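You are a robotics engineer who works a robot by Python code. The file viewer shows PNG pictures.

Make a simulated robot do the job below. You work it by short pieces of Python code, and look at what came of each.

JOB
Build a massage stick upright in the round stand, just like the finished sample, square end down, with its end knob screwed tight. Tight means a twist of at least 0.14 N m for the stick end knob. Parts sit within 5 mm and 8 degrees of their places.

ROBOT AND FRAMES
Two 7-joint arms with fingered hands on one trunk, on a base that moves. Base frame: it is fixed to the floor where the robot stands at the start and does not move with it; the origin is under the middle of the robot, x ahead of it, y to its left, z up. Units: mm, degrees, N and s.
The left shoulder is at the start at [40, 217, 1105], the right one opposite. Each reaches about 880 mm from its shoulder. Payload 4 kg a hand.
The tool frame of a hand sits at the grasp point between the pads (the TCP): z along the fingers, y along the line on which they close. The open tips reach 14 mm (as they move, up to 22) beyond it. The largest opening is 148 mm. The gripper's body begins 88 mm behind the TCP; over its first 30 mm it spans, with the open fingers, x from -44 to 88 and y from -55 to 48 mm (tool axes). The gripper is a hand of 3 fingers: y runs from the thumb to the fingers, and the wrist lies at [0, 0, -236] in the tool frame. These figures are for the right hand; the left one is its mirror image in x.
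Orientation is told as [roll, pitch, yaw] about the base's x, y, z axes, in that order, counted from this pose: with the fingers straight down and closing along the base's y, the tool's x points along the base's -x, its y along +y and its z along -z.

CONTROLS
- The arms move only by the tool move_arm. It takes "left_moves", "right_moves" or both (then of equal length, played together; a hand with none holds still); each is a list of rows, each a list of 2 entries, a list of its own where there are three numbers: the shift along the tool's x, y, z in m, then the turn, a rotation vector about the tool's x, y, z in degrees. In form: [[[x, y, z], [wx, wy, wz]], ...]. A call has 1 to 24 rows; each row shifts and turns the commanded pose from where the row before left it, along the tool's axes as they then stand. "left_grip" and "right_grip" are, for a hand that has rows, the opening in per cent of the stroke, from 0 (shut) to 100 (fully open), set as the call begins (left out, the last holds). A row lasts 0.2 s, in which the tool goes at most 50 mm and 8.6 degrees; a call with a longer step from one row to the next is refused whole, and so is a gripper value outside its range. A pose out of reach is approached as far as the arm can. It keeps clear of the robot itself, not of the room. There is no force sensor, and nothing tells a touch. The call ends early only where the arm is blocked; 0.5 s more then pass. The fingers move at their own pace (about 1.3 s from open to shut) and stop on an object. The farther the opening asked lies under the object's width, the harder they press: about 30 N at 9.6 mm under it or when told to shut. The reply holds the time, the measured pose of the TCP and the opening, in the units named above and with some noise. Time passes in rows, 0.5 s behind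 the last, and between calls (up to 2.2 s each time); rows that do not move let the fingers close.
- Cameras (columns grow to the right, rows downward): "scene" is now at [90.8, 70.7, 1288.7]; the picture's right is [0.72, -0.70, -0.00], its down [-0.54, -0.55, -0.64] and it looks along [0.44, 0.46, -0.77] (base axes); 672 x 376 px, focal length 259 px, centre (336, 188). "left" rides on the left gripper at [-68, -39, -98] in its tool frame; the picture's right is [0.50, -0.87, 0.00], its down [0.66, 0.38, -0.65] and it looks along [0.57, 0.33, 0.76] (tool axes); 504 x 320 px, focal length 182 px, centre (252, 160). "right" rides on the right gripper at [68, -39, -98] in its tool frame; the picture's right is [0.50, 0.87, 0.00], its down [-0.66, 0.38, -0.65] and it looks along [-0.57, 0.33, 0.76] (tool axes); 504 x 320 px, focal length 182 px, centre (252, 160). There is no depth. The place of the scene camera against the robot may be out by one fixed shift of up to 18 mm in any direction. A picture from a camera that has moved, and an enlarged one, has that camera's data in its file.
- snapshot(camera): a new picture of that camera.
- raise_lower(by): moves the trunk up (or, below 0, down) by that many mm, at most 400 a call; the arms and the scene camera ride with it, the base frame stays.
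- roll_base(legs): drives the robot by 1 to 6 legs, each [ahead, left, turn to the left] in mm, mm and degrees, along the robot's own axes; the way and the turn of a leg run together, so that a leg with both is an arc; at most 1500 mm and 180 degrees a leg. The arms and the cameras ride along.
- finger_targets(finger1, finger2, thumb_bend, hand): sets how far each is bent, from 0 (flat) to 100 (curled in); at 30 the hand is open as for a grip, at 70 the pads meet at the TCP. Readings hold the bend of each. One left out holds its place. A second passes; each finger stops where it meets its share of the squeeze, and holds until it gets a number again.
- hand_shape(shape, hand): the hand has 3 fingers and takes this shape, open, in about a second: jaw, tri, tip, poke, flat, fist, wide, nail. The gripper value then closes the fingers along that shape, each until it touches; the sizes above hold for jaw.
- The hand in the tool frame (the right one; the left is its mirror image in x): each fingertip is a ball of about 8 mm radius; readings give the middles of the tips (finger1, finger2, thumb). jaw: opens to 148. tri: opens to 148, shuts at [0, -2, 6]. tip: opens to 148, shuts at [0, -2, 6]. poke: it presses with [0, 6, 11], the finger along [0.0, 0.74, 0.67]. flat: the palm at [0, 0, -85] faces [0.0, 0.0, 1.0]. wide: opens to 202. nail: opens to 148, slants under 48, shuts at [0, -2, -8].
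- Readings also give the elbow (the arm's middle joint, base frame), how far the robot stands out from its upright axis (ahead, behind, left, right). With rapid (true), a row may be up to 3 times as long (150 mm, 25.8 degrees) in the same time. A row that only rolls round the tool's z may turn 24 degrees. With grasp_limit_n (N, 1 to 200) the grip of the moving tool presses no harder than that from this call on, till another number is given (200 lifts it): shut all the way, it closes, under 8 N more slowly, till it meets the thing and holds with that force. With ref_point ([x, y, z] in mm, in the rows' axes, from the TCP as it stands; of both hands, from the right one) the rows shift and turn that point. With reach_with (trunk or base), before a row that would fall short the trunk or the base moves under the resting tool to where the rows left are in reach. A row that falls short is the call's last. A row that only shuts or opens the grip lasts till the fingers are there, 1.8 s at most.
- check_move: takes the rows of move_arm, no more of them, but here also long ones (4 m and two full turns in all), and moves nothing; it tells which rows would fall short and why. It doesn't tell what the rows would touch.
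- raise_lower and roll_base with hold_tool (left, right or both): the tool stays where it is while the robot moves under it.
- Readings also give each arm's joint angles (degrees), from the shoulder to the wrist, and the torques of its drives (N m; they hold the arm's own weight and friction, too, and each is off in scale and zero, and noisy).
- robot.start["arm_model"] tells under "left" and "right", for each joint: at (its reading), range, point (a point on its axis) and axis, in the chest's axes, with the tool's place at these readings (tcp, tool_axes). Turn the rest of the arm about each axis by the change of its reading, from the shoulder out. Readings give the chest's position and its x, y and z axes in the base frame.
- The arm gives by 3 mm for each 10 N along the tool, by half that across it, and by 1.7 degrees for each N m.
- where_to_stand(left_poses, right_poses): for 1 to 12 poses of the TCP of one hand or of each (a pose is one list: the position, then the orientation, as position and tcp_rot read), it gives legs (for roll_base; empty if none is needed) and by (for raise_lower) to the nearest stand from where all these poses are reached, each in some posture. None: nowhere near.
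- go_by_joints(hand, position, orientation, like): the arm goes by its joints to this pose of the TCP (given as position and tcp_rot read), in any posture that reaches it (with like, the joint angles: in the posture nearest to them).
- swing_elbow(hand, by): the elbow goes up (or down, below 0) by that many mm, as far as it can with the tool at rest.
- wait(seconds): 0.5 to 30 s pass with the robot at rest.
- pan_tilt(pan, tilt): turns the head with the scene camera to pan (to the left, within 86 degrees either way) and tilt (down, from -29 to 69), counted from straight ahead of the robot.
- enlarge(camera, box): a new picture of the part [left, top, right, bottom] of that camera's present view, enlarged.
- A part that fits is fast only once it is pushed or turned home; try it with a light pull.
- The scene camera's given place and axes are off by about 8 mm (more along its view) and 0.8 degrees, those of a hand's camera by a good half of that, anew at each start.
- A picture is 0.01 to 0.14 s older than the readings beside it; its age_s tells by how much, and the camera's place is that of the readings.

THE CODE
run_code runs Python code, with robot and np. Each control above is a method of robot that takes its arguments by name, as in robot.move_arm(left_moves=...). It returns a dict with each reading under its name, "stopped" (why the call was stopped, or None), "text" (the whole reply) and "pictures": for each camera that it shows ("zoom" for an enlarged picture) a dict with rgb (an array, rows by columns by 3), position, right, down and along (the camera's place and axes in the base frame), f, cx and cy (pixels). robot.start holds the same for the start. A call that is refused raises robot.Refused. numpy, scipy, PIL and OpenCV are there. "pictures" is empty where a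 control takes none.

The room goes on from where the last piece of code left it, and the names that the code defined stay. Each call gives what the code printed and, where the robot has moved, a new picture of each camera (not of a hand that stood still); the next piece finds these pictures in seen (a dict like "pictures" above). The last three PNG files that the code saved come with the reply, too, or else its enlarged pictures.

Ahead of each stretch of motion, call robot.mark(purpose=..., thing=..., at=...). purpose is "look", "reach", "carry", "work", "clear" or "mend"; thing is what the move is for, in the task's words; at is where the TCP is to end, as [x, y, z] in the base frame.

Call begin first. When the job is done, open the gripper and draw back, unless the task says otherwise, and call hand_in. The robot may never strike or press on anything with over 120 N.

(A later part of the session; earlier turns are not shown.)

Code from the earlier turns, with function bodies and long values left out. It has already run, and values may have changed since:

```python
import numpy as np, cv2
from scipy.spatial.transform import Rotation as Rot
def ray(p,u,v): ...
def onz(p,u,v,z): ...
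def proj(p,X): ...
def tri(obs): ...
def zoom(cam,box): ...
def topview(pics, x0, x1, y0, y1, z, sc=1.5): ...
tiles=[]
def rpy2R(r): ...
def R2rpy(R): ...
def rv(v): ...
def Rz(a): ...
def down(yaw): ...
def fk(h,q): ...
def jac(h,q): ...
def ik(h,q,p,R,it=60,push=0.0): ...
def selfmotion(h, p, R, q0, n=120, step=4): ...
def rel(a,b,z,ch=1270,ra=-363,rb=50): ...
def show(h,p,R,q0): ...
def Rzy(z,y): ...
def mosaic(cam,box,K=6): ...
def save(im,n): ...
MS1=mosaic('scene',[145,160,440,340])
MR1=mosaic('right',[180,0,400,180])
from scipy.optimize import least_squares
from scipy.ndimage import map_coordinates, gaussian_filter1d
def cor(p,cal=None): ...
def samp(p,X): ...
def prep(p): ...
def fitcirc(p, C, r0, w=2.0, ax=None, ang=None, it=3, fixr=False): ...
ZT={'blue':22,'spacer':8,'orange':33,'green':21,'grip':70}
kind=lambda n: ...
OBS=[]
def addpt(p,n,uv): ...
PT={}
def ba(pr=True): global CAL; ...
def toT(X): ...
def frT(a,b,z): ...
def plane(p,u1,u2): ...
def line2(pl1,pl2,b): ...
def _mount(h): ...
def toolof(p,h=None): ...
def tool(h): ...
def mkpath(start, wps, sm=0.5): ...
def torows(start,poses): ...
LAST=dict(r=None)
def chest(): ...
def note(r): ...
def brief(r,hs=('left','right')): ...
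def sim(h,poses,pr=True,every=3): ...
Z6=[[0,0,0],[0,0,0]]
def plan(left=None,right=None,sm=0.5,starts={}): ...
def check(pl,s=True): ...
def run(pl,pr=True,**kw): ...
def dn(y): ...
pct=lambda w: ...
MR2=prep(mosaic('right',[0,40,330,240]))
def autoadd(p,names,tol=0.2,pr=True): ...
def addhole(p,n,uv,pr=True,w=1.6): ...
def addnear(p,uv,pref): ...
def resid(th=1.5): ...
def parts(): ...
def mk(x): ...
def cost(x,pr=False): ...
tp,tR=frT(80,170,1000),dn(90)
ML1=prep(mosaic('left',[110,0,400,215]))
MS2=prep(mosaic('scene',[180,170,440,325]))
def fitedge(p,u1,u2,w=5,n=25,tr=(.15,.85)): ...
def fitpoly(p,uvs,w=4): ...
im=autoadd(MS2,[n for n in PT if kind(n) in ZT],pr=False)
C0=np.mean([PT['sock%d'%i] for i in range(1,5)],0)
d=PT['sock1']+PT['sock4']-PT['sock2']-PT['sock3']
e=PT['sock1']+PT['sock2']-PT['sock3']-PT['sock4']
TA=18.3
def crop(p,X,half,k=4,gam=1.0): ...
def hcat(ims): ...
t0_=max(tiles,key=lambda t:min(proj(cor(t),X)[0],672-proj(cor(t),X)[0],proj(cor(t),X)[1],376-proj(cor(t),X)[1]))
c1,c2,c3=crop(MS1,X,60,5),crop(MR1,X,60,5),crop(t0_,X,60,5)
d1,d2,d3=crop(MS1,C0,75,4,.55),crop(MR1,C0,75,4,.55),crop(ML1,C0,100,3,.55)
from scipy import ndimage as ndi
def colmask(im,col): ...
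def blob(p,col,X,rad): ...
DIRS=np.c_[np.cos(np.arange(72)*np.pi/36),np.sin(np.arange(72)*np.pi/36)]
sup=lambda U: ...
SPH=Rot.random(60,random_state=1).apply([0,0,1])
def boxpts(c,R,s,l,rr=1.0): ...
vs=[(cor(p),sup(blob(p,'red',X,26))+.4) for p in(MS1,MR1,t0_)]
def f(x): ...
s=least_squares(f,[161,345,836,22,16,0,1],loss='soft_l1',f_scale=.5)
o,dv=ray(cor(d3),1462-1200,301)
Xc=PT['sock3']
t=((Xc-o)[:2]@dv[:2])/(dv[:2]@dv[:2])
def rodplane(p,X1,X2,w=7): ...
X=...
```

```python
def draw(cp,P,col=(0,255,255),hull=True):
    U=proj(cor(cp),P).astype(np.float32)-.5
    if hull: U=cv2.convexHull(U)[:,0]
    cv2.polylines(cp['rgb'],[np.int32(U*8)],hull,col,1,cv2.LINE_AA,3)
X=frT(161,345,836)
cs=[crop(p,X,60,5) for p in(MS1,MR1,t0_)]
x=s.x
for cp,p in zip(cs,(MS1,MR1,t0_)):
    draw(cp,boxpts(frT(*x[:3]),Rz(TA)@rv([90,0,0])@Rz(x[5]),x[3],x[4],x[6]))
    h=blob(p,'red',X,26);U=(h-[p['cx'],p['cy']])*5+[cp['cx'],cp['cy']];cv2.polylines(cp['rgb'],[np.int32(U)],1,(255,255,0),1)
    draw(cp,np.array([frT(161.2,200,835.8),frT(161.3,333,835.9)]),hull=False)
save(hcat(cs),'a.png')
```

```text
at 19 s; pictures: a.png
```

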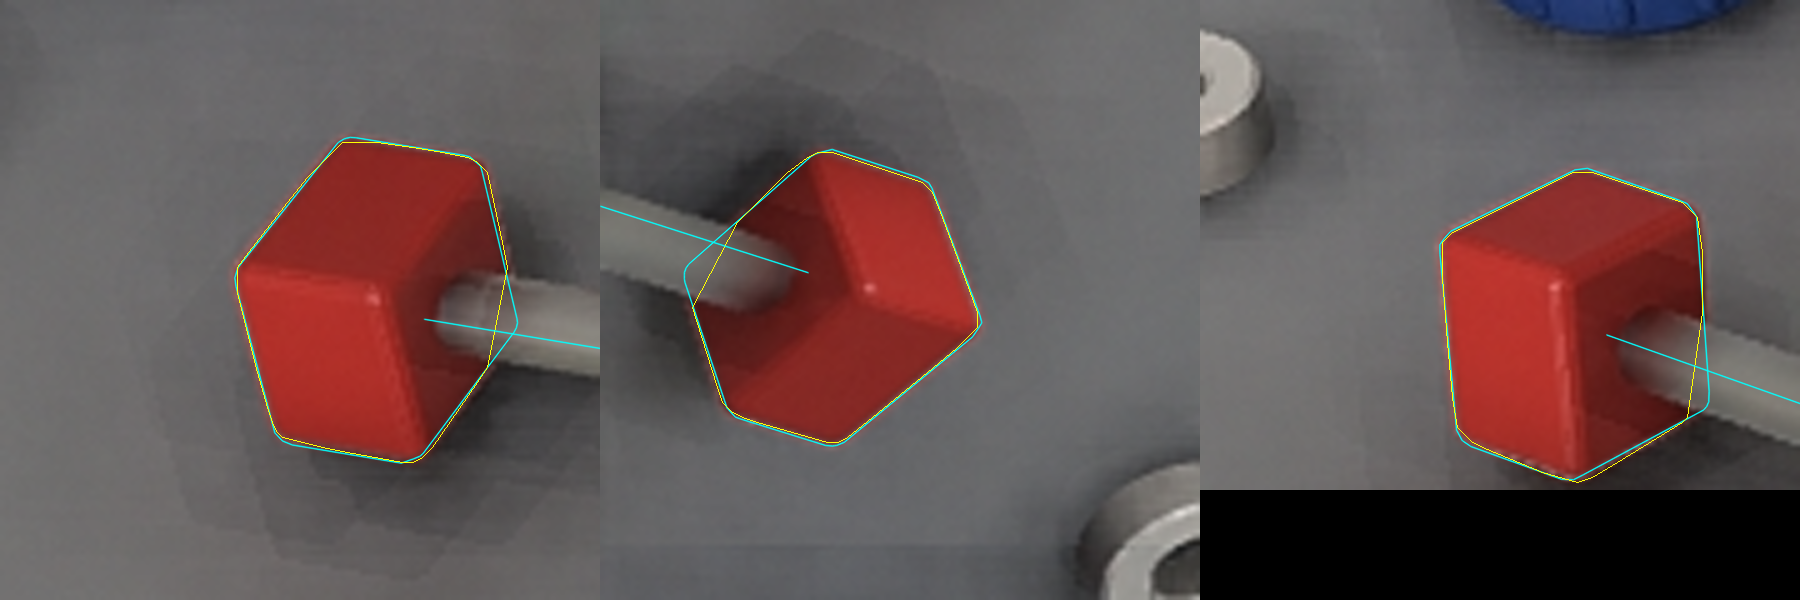

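```python
def f(x):
    R=Rz(TA)@rv([90,0,0])@Rz(x[5]);P=boxpts(frT(*x[:3]),R,x[3],x[4],x[6])
    return np.concatenate([sup(proj(q,P))-s for q,s in vs])
s=least_squares(f,s.x,loss='cauchy',f_scale=.25);print('block',np.round(s.x,2).tolist(),np.median(np.abs(s.fun)))
for b in(-70,140,335):
    bd=Rz(TA)@[0,1,0];Am=[p['rodpl'][0] for p in(MR2,ML1)]+[bd];bm=[p['rodpl'][0]@p['rodpl'][1] for p in(MR2,ML1)]+[bd@C0+b]
    print(toT(np.linalg.solve(Am,bm)))
TH=np.linspace(0,2*np.pi,72,endpoint=False)
def revpts(c,prof,R=np.eye(3)):
    return np.concatenate([np.c_[r*np.cos(TH),r*np.sin(TH),np.full(72,z)] for r,z in prof])@R.T+c
def fitprof(items,col,proff,x0,rad):
    vs=[(cor(p),PT[n],sup(blob(p,col,PT[n]-[0,0,10],rad))+.4) for p,n in items]
    s=least_squares(lambda x:np.concatenate([sup(proj(q,revpts(c,proff(x))))-s for q,c,s in vs]),x0,loss='cauchy',f_scale=.5)
    print(col,np.round(s.x,2).tolist(),np.median(np.abs(s.fun)).round(2));return s.x
xb=fitprof([(MS1,'blue1'),(MS1,'blue2'),(MS1,'blue4'),(MR2,'blue1'),(ML1,'blue2'),(ML1,'blue1'),(MR1,'blue2')],'blue',lambda x:[(x[0]-1.5,0),(x[0],-1.5),(x[0],-x[1]+1.5),(x[0]-1.5,-x[1])],[19,22],32)
xg=fitprof([(MS1,'green1'),(MS1,'green3'),(MS1,'green4'),(MR2,'green3'),(ML1,'green1'),(MR1,'green1')],'green',lambda x:[(x[0],0),(x[1],-x[2]),(x[1],-x[3]+1),(x[1]-1,-x[3])],[9,19,15,20],32)
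def oprof(x):
    zs=np.linspace(0,-x[1],15);return [(np.sqrt(max(x[0]**2-((z+x[1]/2)*x[2])**2,1)),z) for z in zs]
xo=fitprof([(MS1,'orange1'),(MS1,'orange2'),(MR2,'orange2'),(ML1,'orange1'),(MR1,'orange1')],'orange',oprof,[17.5,28,1],30)
Xk=tri([(cor(MS1),795,421),(cor(ML1),846,256),(cor(MR1),861,657)])[0];print(toT(Xk))
vk=[(cor(p),sup(blob(p,'red',Xk,22))+.4) for p in(MS1,MS2,ML1,MR1)]
kp=lambda x:[(x[2],0),(x[2],x[3]),(x[4],x[5])]
s=least_squares(lambda x:np.concatenate([sup(proj(q,revpts(frT(x[0],x[1],814),kp(x))))-s for q,s in vk]),[*toT(Xk)[:2],13,12,8,17],loss='cauchy',f_scale=.5);print('knob',s.x,np.median(np.abs(s.fun)))
cp=crop(MR2,(1490,350),190,2,.6);draw(cp,revpts(PT['grip2'],[(12,0),(13.5,-10),(13.5,-62),(12,-72)]))
cq=crop(MS1,frT(285,-60,836),130,3)
c4=crop(MR2,(1796,685),50,6);draw(c4,revpts(PT['spacer1'],[(9,0),(9,-8)]))
save(hcat([cp,cq,c4]),'a.png')
```

```text
block [165.01, 340.22, 832.25, 22.11, 16.0, -12.57, 2.26] 0.14609201721481213
[162.5 -70.  811.6]
[162.  140.  822.5]
[161.5 335.  832.6]
blue [18.33, 20.13] 0.44
green [11.76, 19.82, 12.98, 19.23] 0.34
orange [18.53, 26.15, 1.04] 0.42
[ 96.5 197.4 822.9]
knob [ 96.4 197.2  13.5  16.5   8.   17. ] 0.5343373604182915
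at 19 s; pictures: none, as the robot has not moved
```

```python
save(hcat([cp,cq,c4]),'p1.png')
def cylpts(X1,X2,r):
    d=(X2-X1)/np.linalg.norm(X2-X1);u=np.cross(d,[.3,.2,1]);u/=np.linalg.norm(u);v=np.cross(d,u)
    c=r*(np.cos(TH)[:,None]*u+np.sin(TH)[:,None]*v);return np.vstack([X1+c,X2+c])
ims=[]
for p,hf,k in((MR2,100,2),(ML1,66,3),(MS1,50,4),(MR1,50,4)):
    cp_=crop(p,frT(165,-62,832.3),hf,k,.8);draw(cp_,cylpts(frT(165,-68,832.3),frT(165,100,832.3),4));draw(cp_,cylpts(frT(165,-76,832.3),frT(165,-76.1,832.3),2.5),(255,0,0));ims.append(cp_)
save(hcat(ims),'p2.png')
```

```text
at 19 s; pictures: p2.png
```

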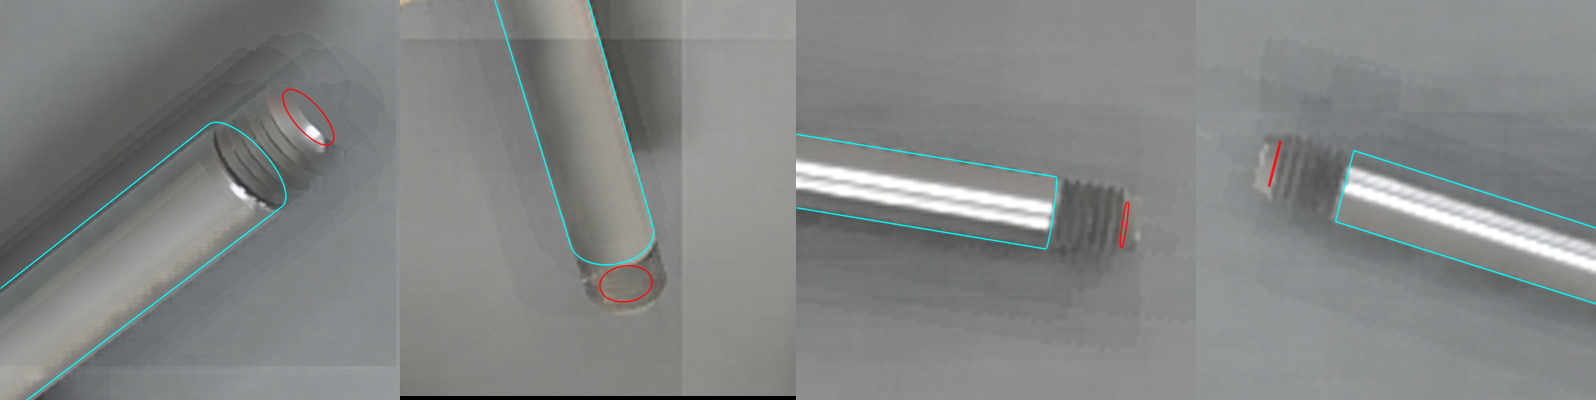

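```python
def perr(h,p,R):
    pm,Rm=tool(h);return np.round(Rz(-TA)@(pm-p),2).tolist(),np.round(Rz(-TA)@np.degrees(Rot.from_matrix(Rm@R.T).as_rotvec()),2).tolist()
print(perr('left',tp,tR))
CMD={'left':(tp,tR),'right':tool('right')}
def go(left=None,right=None,sm=0.5,pr=True,chk=False,**kw):
    pl=plan(left,right,sm,starts=CMD)
    if chk: check(pl);return pl
    r=run(pl,pr=False,**kw)
    for h,v in pl.items(): CMD[h]=v['poses'][-1]
    if pr:
        brief(r,list(pl))
        for h in pl: print('  ',h,'err',perr(h,*CMD[h]))
    return r
g=frT(161,138,837.5)
robot.mark(purpose='reach',thing='massage stick rod',at=g.tolist())
r=go(left=[(frT(158,139,885),dn(90),35),(g,dn(90),18)],left_grip=pct(40))
```

```text
([0.48, 0.47, -0.39], [-0.09, -0.01, 0.02])
t 21.2 stopped None chest z 1234.9
  left T [160.2 136.5 836.5] rot [0.0, 0.1, 108.2] w 40.3 q [  77.   48. -100.  100. -128.   85.   41.] elbowT [  23.1  365.5 1172.1]
     tips [[-23.3, 13.0, 4.6], [22.3, 13.4, 5.7], [0.4, -28.1, 5.0]] tq [14.61, 1.65, 6.56, 0.72, -0.01, -0.11, -0.01]
   left err ([-0.28, 0.02, -0.7], [-0.03, 0.1, -0.12])
at 21 s; pictures: scene, left
```

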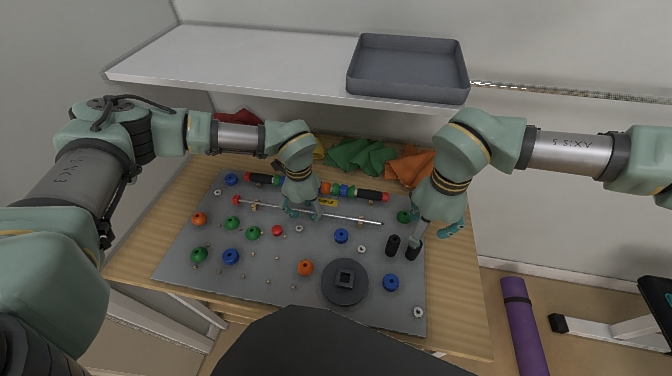

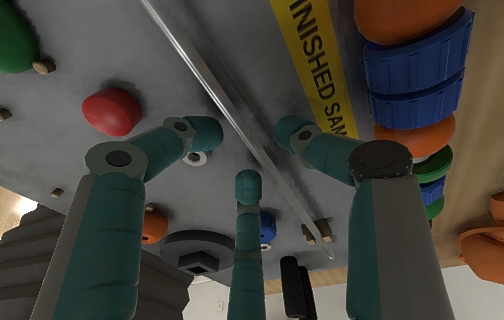

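```python
def view(cam,X,half,K=6):
    p=robot.snapshot(camera=cam)['pictures'][cam];p['cam']=cam;u=proj(cor(p),X)
    hw,hh=(half,half) if np.isscalar(half) else half
    return prep(mosaic(cam,[u[0]-hw,u[1]-hh,u[0]+hw,u[1]+hh],K))
def cp(p): q=dict(p);q['rgb']=p['rgb'].copy();return q
SPH=Rot.random(300,random_state=1).apply([0,0,1])
def drawtips(v,h,tips=None,pose=None):
    p,R=pose or tool(h)
    for t in (tips if tips is not None else LAST['r'][h+'_fingertips']): draw(v,p+R@t+8*SPH,(255,0,0))
p,R=tool('left')
V1=view('left',p+R@[0,0,6],(80,55));V2=view('scene',p,(35,30))
a,b=cp(V1),crop(V2,(210,180),170,2)
for v in(a,b): drawtips(v,'left');draw(v,cylpts(frT(165,100,832.3),frT(165,190,832.3),4))
save(hcat([a,b]),'p1.png')
```

```text
at 21 s; pictures: p1.png
```

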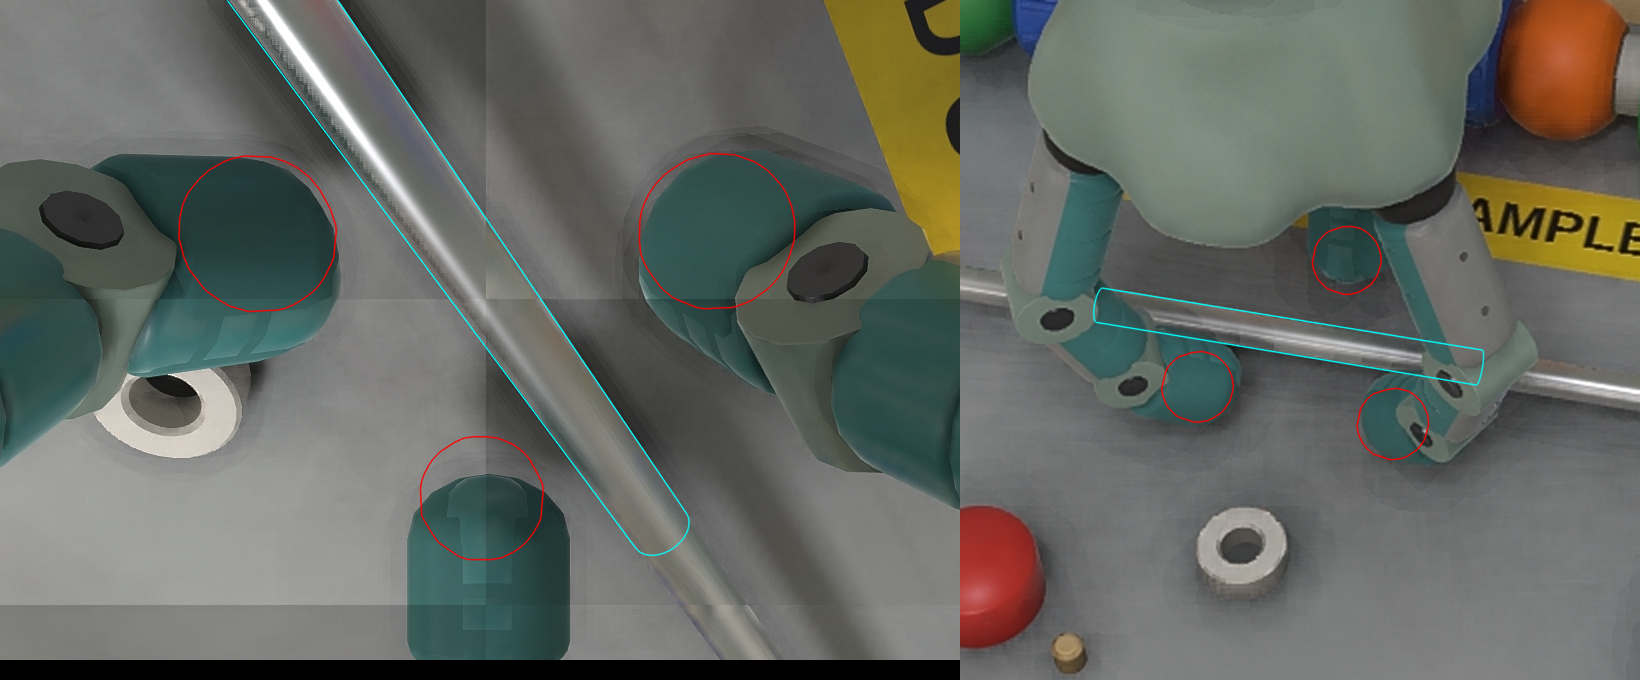

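```python
def grip(h,w,n=1,pr=True,**kw):
    r=note(robot.move_arm(**{h+'_moves':[Z6]*n,h+'_grip':pct(w)},**kw))
    if pr: brief(r,[h]);print('   err',perr(h,*CMD[h]),'bend',r[h+'_bend'])
    return r
r=grip('left',0)
V1=view('left',p+R@[0,0,6],(80,55));V2=view('scene',p,(35,30))
a,b=cp(V1),crop(V2,(210,180),170,2)
for v in(a,b): drawtips(v,'left');draw(v,cylpts(frT(165,100,832.3),frT(165,190,832.3),4))
save(hcat([a,b]),'p1.png')
```

```text
t 23.3 stopped None chest z 1234.9
  left T [159.7 136.2 837. ] rot [0.1, 0.1, 108.2] w 3.8 q [  77.   48. -100.  100. -128.   86.   41.] elbowT [  23.1  365.5 1172.1]
     tips [[-7.4, 5.3, 6.9], [7.7, 4.7, 6.8], [-0.6, -15.3, 5.3]] tq [15.17, 2.08, 6.32, 0.74, -0.29, -0.25, 0.01]
   err ([-0.8, -0.15, -0.27], [-0.03, 0.13, -0.11]) bend [69.0, 69.0, 67.0]
at 23 s; pictures: scene, left, p1.png
```

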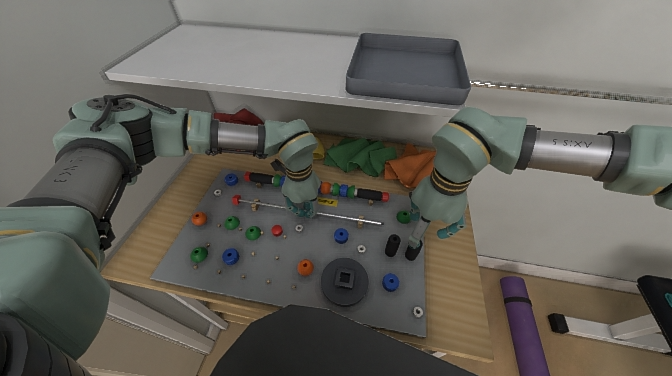

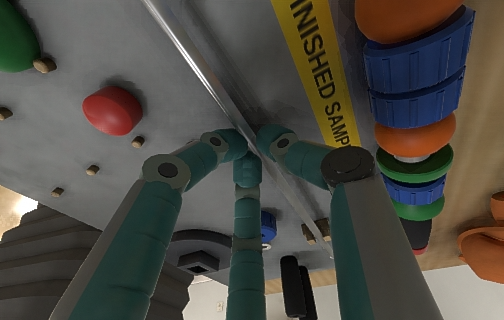

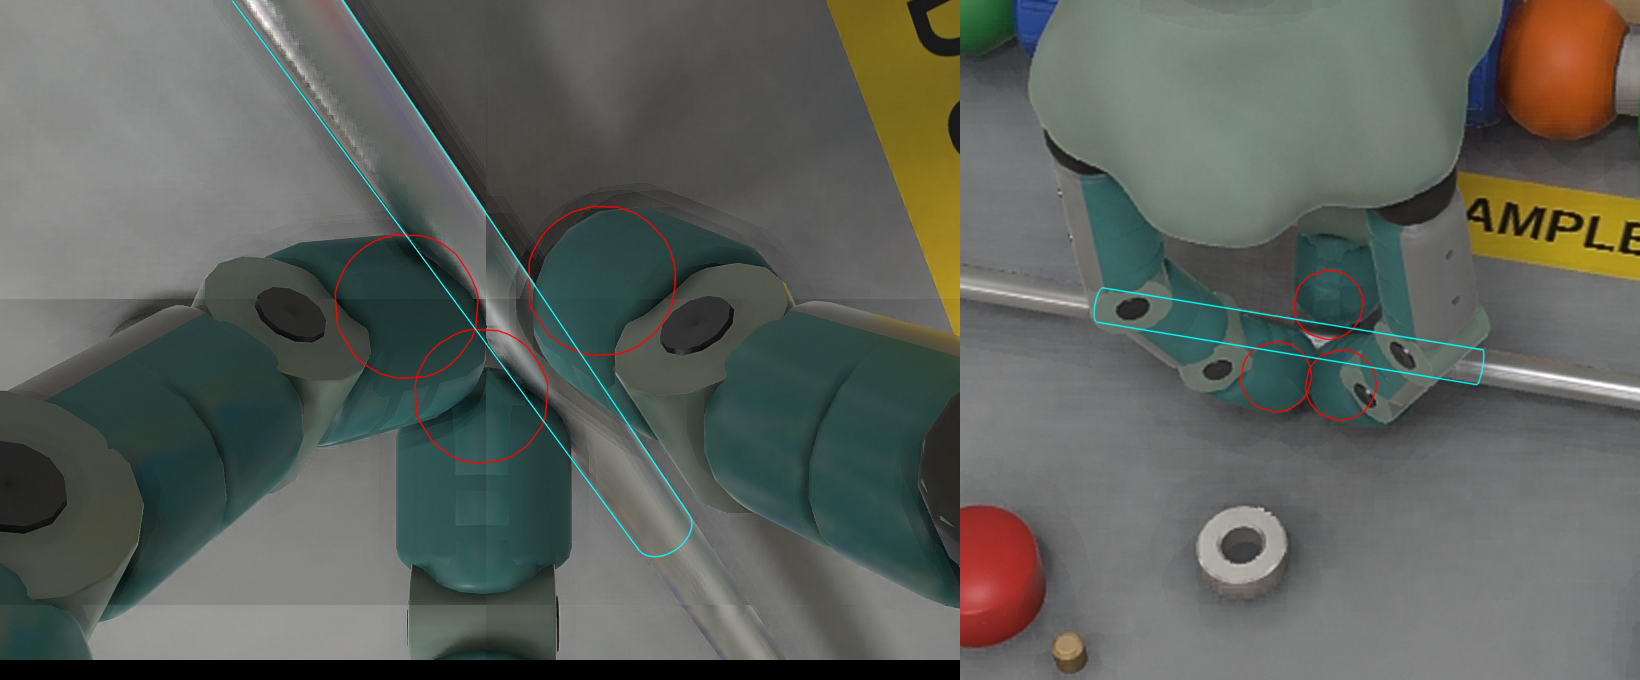

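```python
Tg=tool('left')
# rod model in the left tool frame: block centre, block axes (z = towards the tip)
ROD={'c':Tg[1].T@(frT(165,340.2,832.25)-Tg[0]),'R':Tg[1].T@Rz(TA)@rv([90,0,0])@Rz(-12.6)}
def rodw(pose=None):
    p,R=pose or tool('left');return p+R@ROD['c'],R@ROD['R']
def drawrod(v,c,R):
    draw(v,boxpts(c,R,22.1,16,2.2));draw(v,cylpts(c+R[:,2]*8,c+R[:,2]*408,4));draw(v,cylpts(c+R[:,2]*408,c+R[:,2]*418,3.8))
robot.mark(purpose='carry',thing='massage stick rod',at=frT(0,0,1039).tolist())
r=go(left=[(frT(161,138,858),dn(90),12),(frT(150,140,905),dn(90),25)])
c_,R_=rodw()
V1=view('scene',c_,(30,25));V2=view('scene',c_+R_[:,2]*410,(30,25));V3=view('right',c_+R_[:,2]*410,(35,25))
ims=[cp(v) for v in(V1,V2,V3)]
for v in ims: drawrod(v,c_,R_)
save(hcat(ims),'p1.png')
```

```text
t 25.2 stopped None chest z 1234.8
  left T [149.7 140.4 904.6] rot [0.0, 0.1, 108.2] w 0.0 q [  84.   51.  -99.  107. -126.   93.   40.] elbowT [  14.7  382.  1203.8]
     tips [[-4.2, 3.8, 6.1], [4.8, 2.1, 6.0], [0.3, -5.3, 5.5]] tq [15.04, 0.55, 6.57, 0.17, 0.02, 0.1, -0.02]
   left err ([-0.59, 0.78, -0.65], [-0.19, 0.05, -0.09])
at 25 s; pictures: scene, left, p1.png
```

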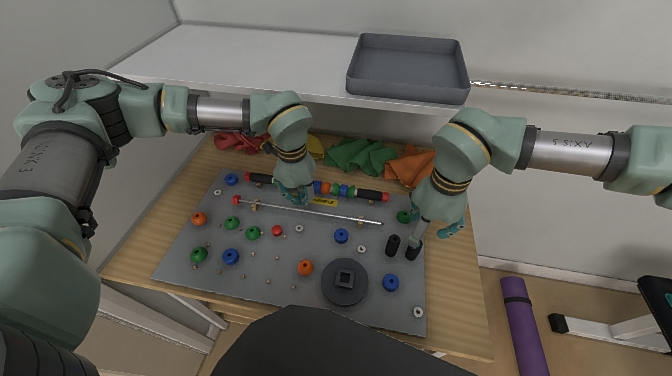

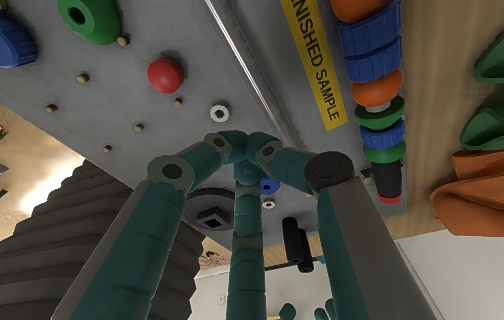

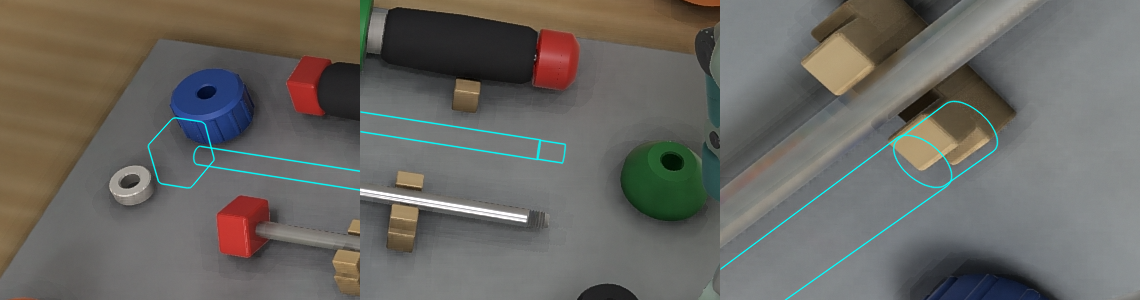

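```python
pR,RR=tool('right');pL,RL=tool('left')
V1=view('left',pR,(50,32));V2=view('right',pL,(45,32));V3=view('left',pL+RL@[0,0,6],(55,40));V4=view('right',pR+RR@[0,0,6],(75,55))
a=crop(V1,(300,170),230,2);b=crop(V2,(270,190),190,2)
drawtips(a,'right',[[30.1,17.4,6],[-30.1,17.4,6],[0,-34.8,6]]);drawtips(b,'left')
save(hcat([a,b]),'p1.png')
a,b=cp(V3),cp(V4);drawtips(a,'left');drawtips(b,'right',[[30.1,17.4,6],[-30.1,17.4,6],[0,-34.8,6]])
save(hcat([a,b]),'p2.png')
```

```text
at 25 s; pictures: p1.png, p2.png
```

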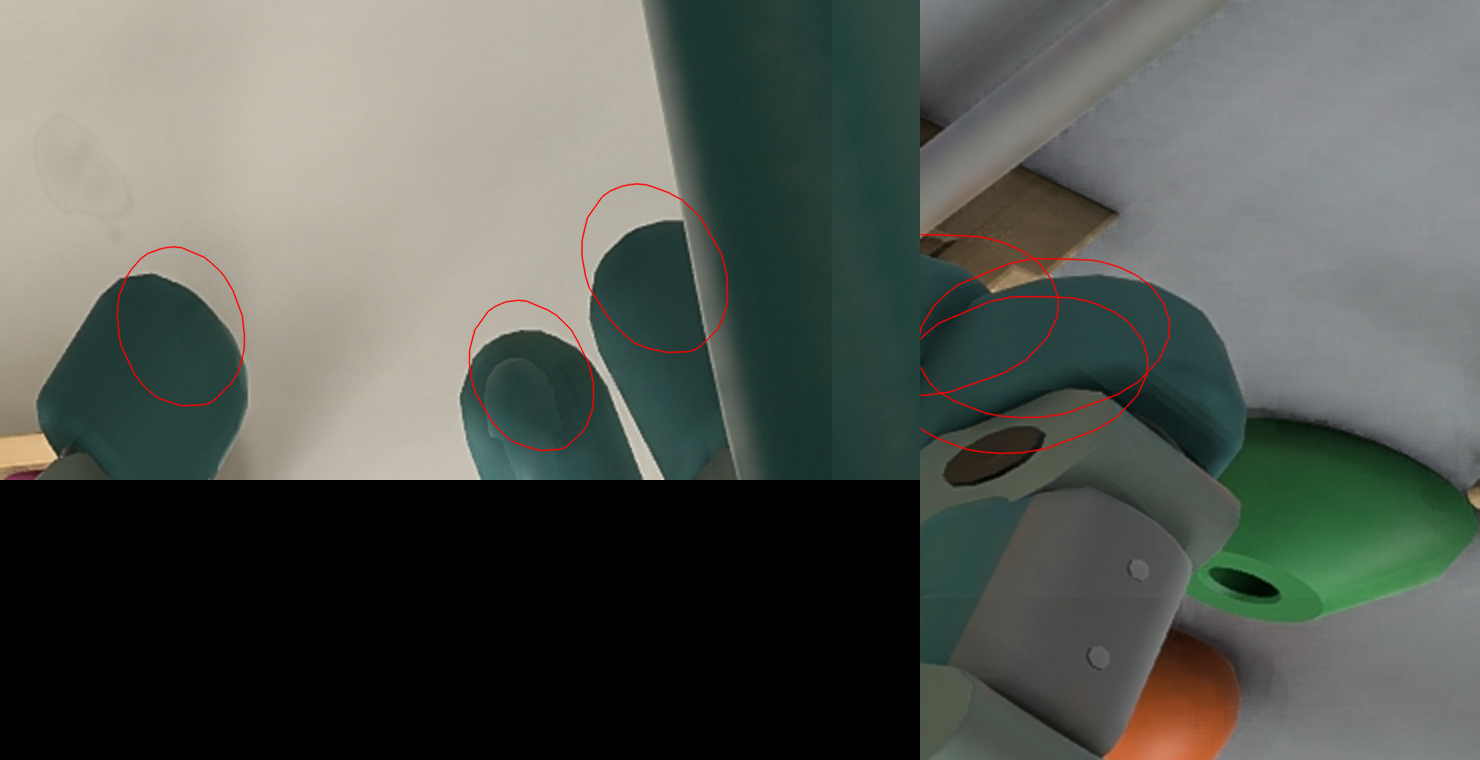

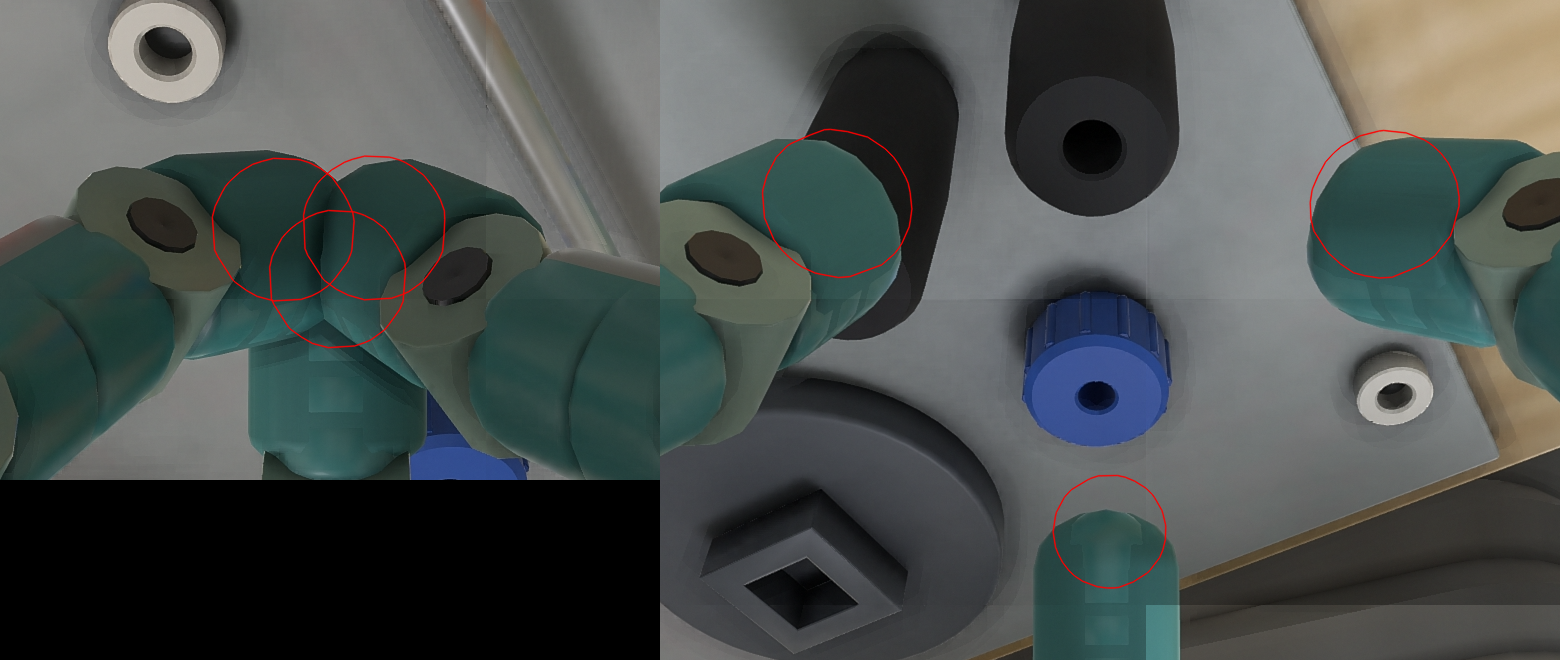

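```python
g=frT(161,138,831.3)
robot.mark(purpose='mend',thing='massage stick rod',at=g.tolist())
r=go(left=[(frT(160,138.5,865),dn(90),14),(g,dn(90),14)],left_grip=pct(36),pr=False)
r=grip('left',0)
p,R=tool('left')
V1=view('left',p+R@[0,0,6],(80,55));V2=view('scene',frT(165,340,832),(20,20))
a,b=cp(V1),crop(V2,(120,120),100,3)
drawtips(a,'left');draw(a,cylpts(frT(165,100,832.3),frT(165,190,832.3),4))
drawrod(b,frT(165,340.2,832.25),Rz(TA)@rv([90,0,0])@Rz(-12.6))
save(hcat([a,b]),'p1.png')
```

```text
t 28.8 stopped None chest z 1234.8
  left T [161.6 139.2 831. ] rot [0.1, 0.1, 108.2] w 6.0 q [  76.   48.  -99.   99. -128.   85.   41.] elbowT [  21.   363.2 1167. ]
     tips [[-7.5, 6.3, 7.4], [8.9, 5.6, 6.9], [-0.4, -14.9, 5.2]] tq [15.58, 2.38, 6.92, 0.76, -0.45, -0.3, -0.02]
   err ([-0.33, 0.7, 0.57], [-0.01, 0.09, -0.09]) bend [69.0, 69.0, 66.0]
at 29 s; pictures: scene, left, p1.png
```

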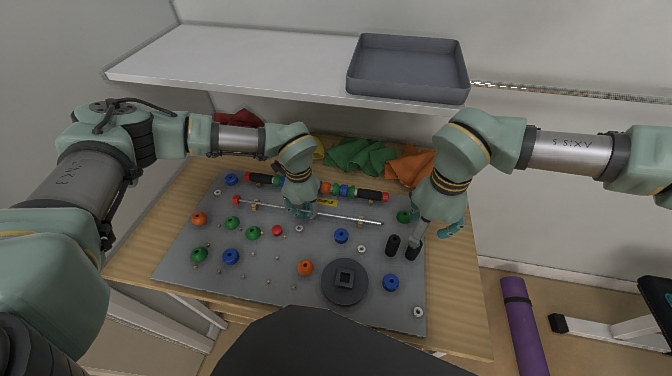

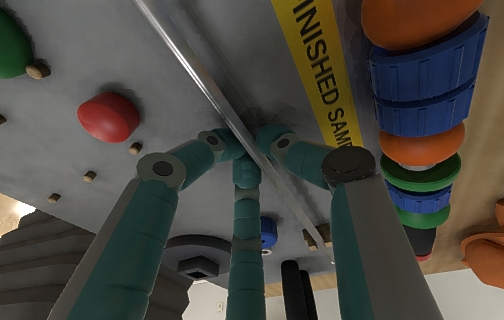

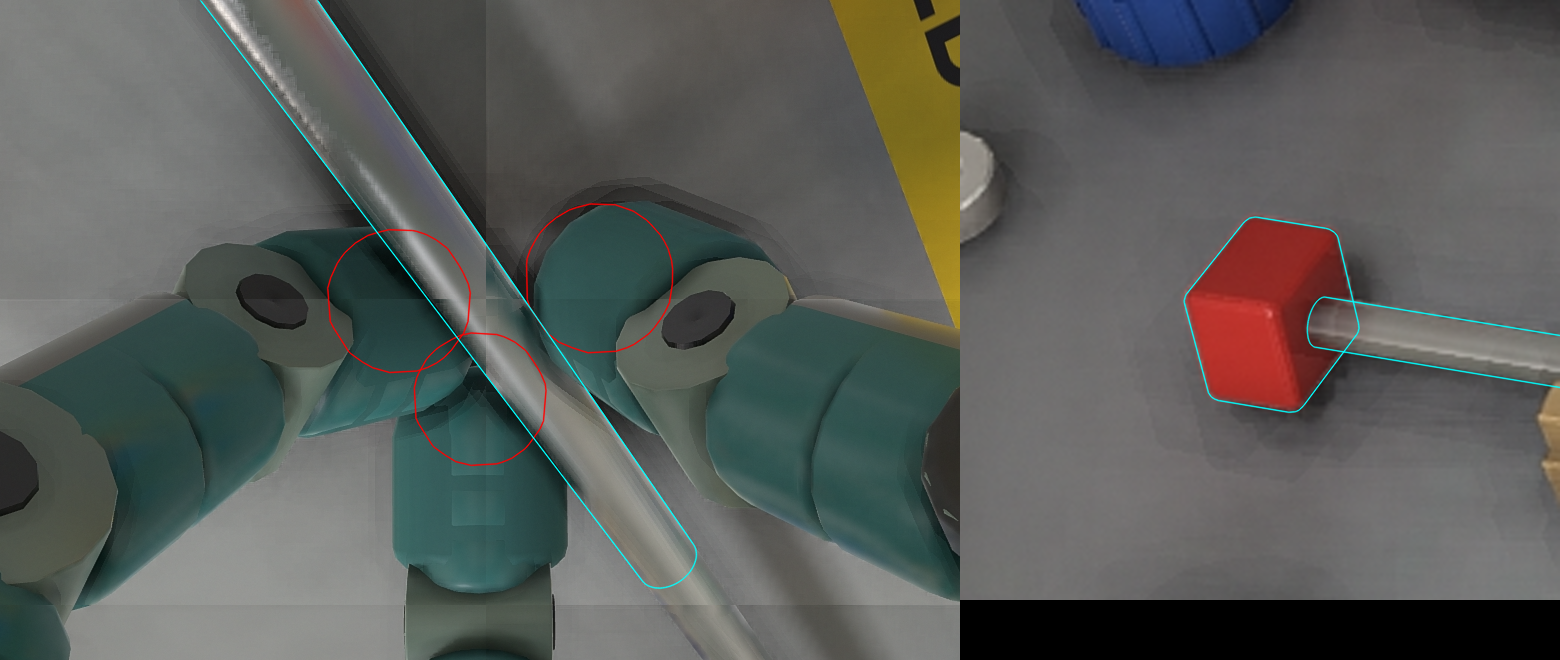

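```python
Tg=tool('left')
ROD={'c':Tg[1].T@(frT(165,340.2,832.25)-Tg[0]),'R':Tg[1].T@Rz(TA)@rv([90,0,0])@Rz(-12.6)}
robot.mark(purpose='carry',thing='massage stick rod',at=frT(0,0,1039).tolist())
r=go(left=[(frT(161,138,862),dn(90),8)])
c_,R_=rodw()
V1=view('scene',c_,(30,25));V2=view('scene',c_+R_[:,2]*410,(30,25));V3=view('right',c_+R_[:,2]*410,(45,35))
ims=[cp(v) for v in(V1,V2,V3)]
for v in ims: drawrod(v,c_,R_)
save(hcat(ims),'p1.png')
```

```text
t 30.6 stopped None chest z 1234.8
  left T [161.  138.9 861.5] rot [0.1, 0.1, 108.3] w 4.5 q [  79.   49.  -99.  102. -127.   89.   40.] elbowT [  21.3  371.4 1180.7]
     tips [[-3.4, 1.2, 4.7], [5.0, 1.8, 4.4], [0.3, -7.5, 2.5]] tq [16.11, 1.83, 7.11, 0.89, -0.04, 0.01, -0.08]
   left err ([-0.1, 1.06, 1.13], [-0.06, 0.09, -0.03])
at 31 s; pictures: scene, left, p1.png
```

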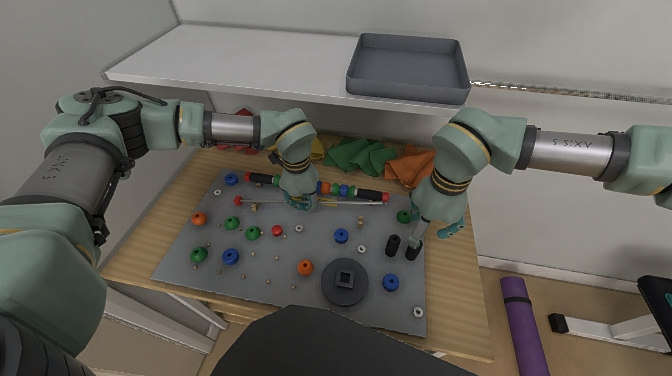

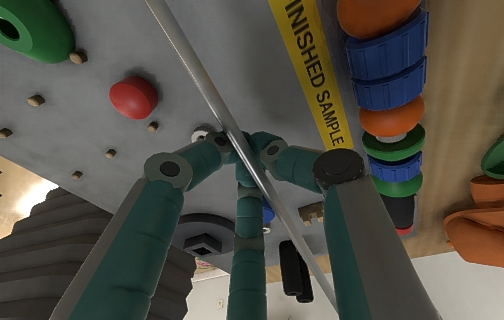

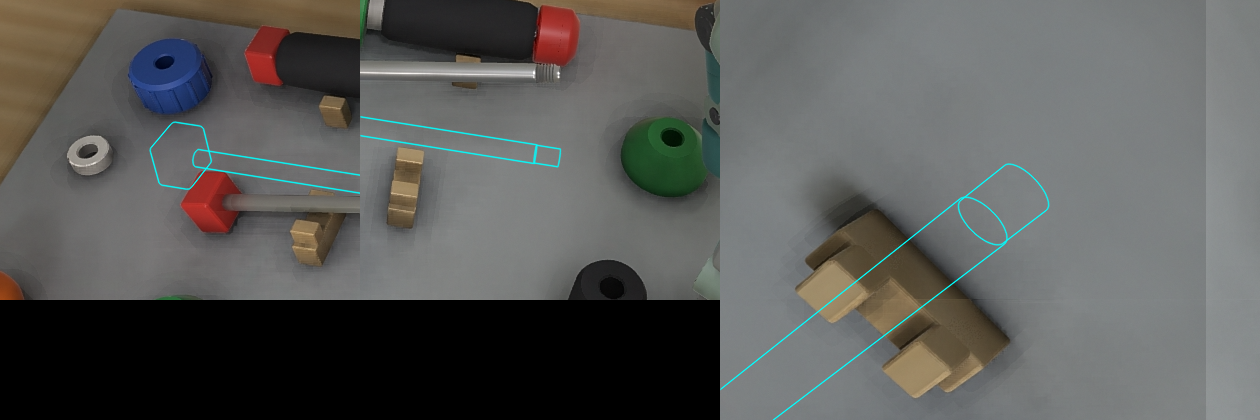

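```python
VS=prep(mosaic('scene',[215,170,400,235]));save(VS,'p1.png')
VL=prep(mosaic('left',[120,0,350,320],K=4));save(VL,'p2.png')
VR=prep(mosaic('right',[0,0,252,220],K=4));save(VR,'p3.png')
```

```text
at 31 s; pictures: p1.png, p2.png, p3.png
```

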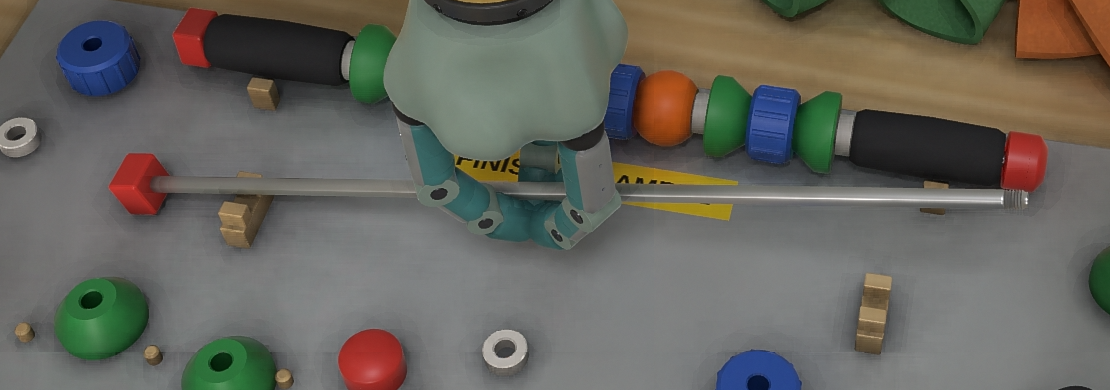

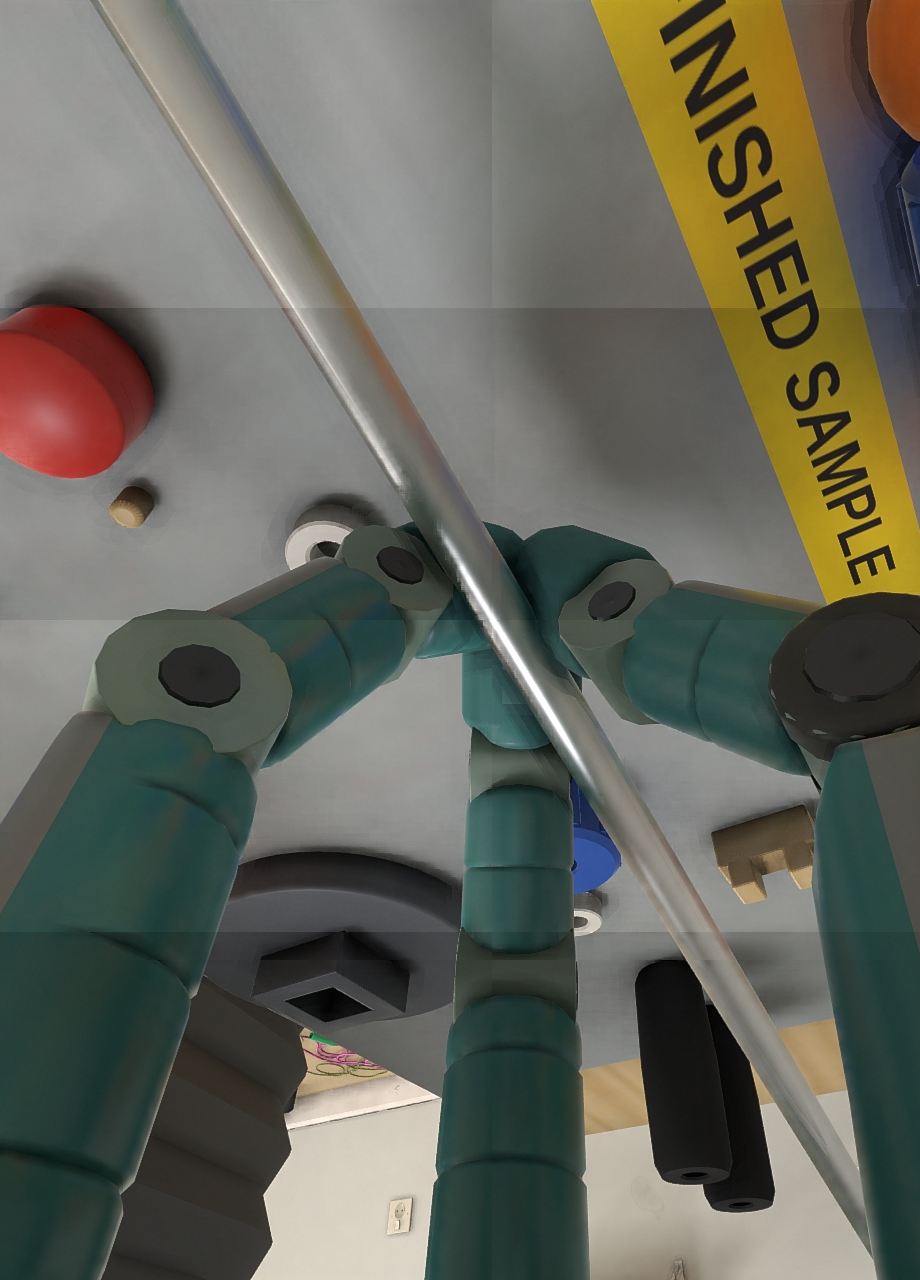

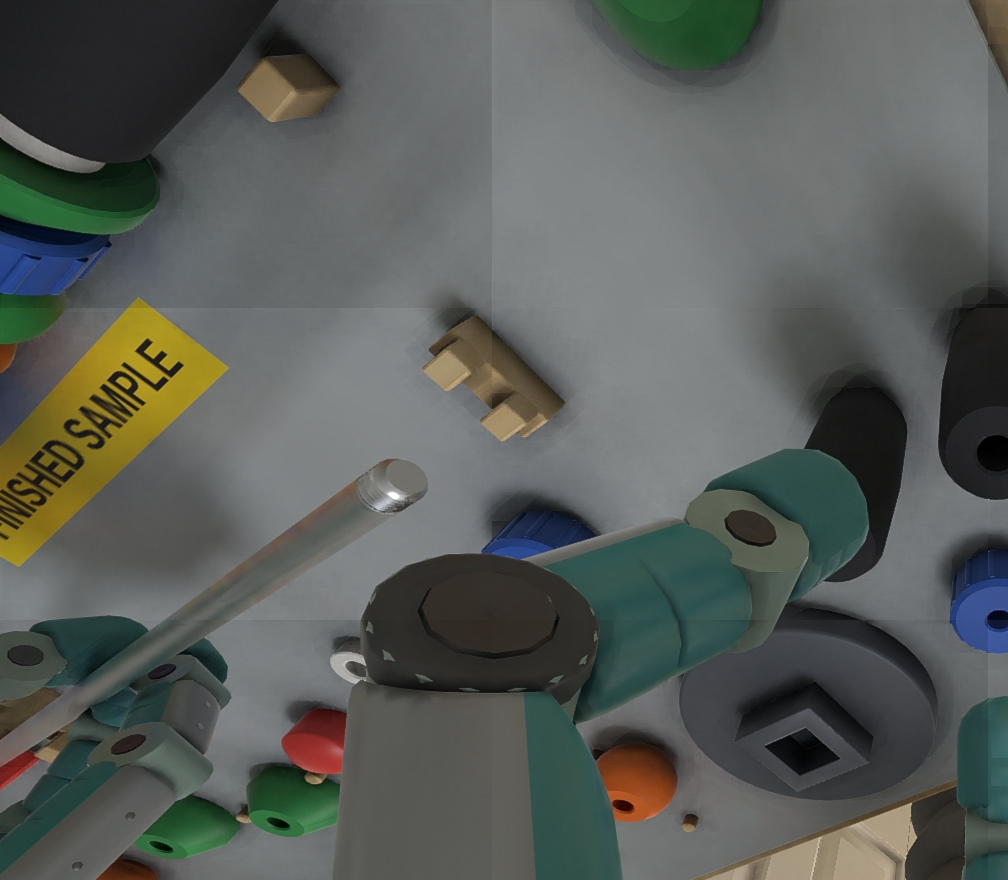

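```python
tip,e=tri([(cor(VS),1027,200),(cor(VR),402,478)]);print('tip',toT(tip),e)
o,d=ray(cor(VS),138,184);ts=np.linspace(500,900,4001);Xs=o+ts[:,None]*d;Xb=Xs[np.argmin(np.abs(np.linalg.norm(Xs-tip,axis=1)-418))]
print('block by length',toT(Xb))
pl_=plane(cor(VL),(127,0),(810,1135));print('block by left plane',toT(o+d*((pl_[1]-o)@pl_[0])/(d@pl_[0])),'tip off plane',(tip-pl_[1])@pl_[0])
Xb=o+d*((pl_[1]-o)@pl_[0])/(d@pl_[0])
p,R=tool('left');a,b=R.T@(Xb-p),R.T@(tip-p);print(a,b,a+(b-a)*(-a[0]/(b-a)[0]))
print('right rest',toT(tri([(cor(VR),447,368),(cor(VS),878,282)])[0]),toT(tri([(cor(VR),506,421),(cor(VS),874,315)])[0]))
print('left rest',toT(onz(cor(VS),233,209,837)),toT(onz(cor(MS1),672,237,837)))
cA=crop(VS,(200,200),110,4);cB=crop(VS,(520,190),120,4);save(hcat([cA,cB]),'p1.png')
```

```text
tip [159.4 -68.2 929.3] [0. 0.]
block by length [165.3 337.5 828.6]
block by left plane [166.5 338.6 826.7] tip off plane 0.8340369807936089
[-199.6   -5.5   36.2] [207.3   1.5 -65.9] [  0.   -2.1 -13.9]
right rest [172.1 -14.9 836.8] [154.  -15.6 837.5]
left rest [154.8 283.  837. ] [172.8 282.1 837. ]
at 31 s; pictures: p1.png
```

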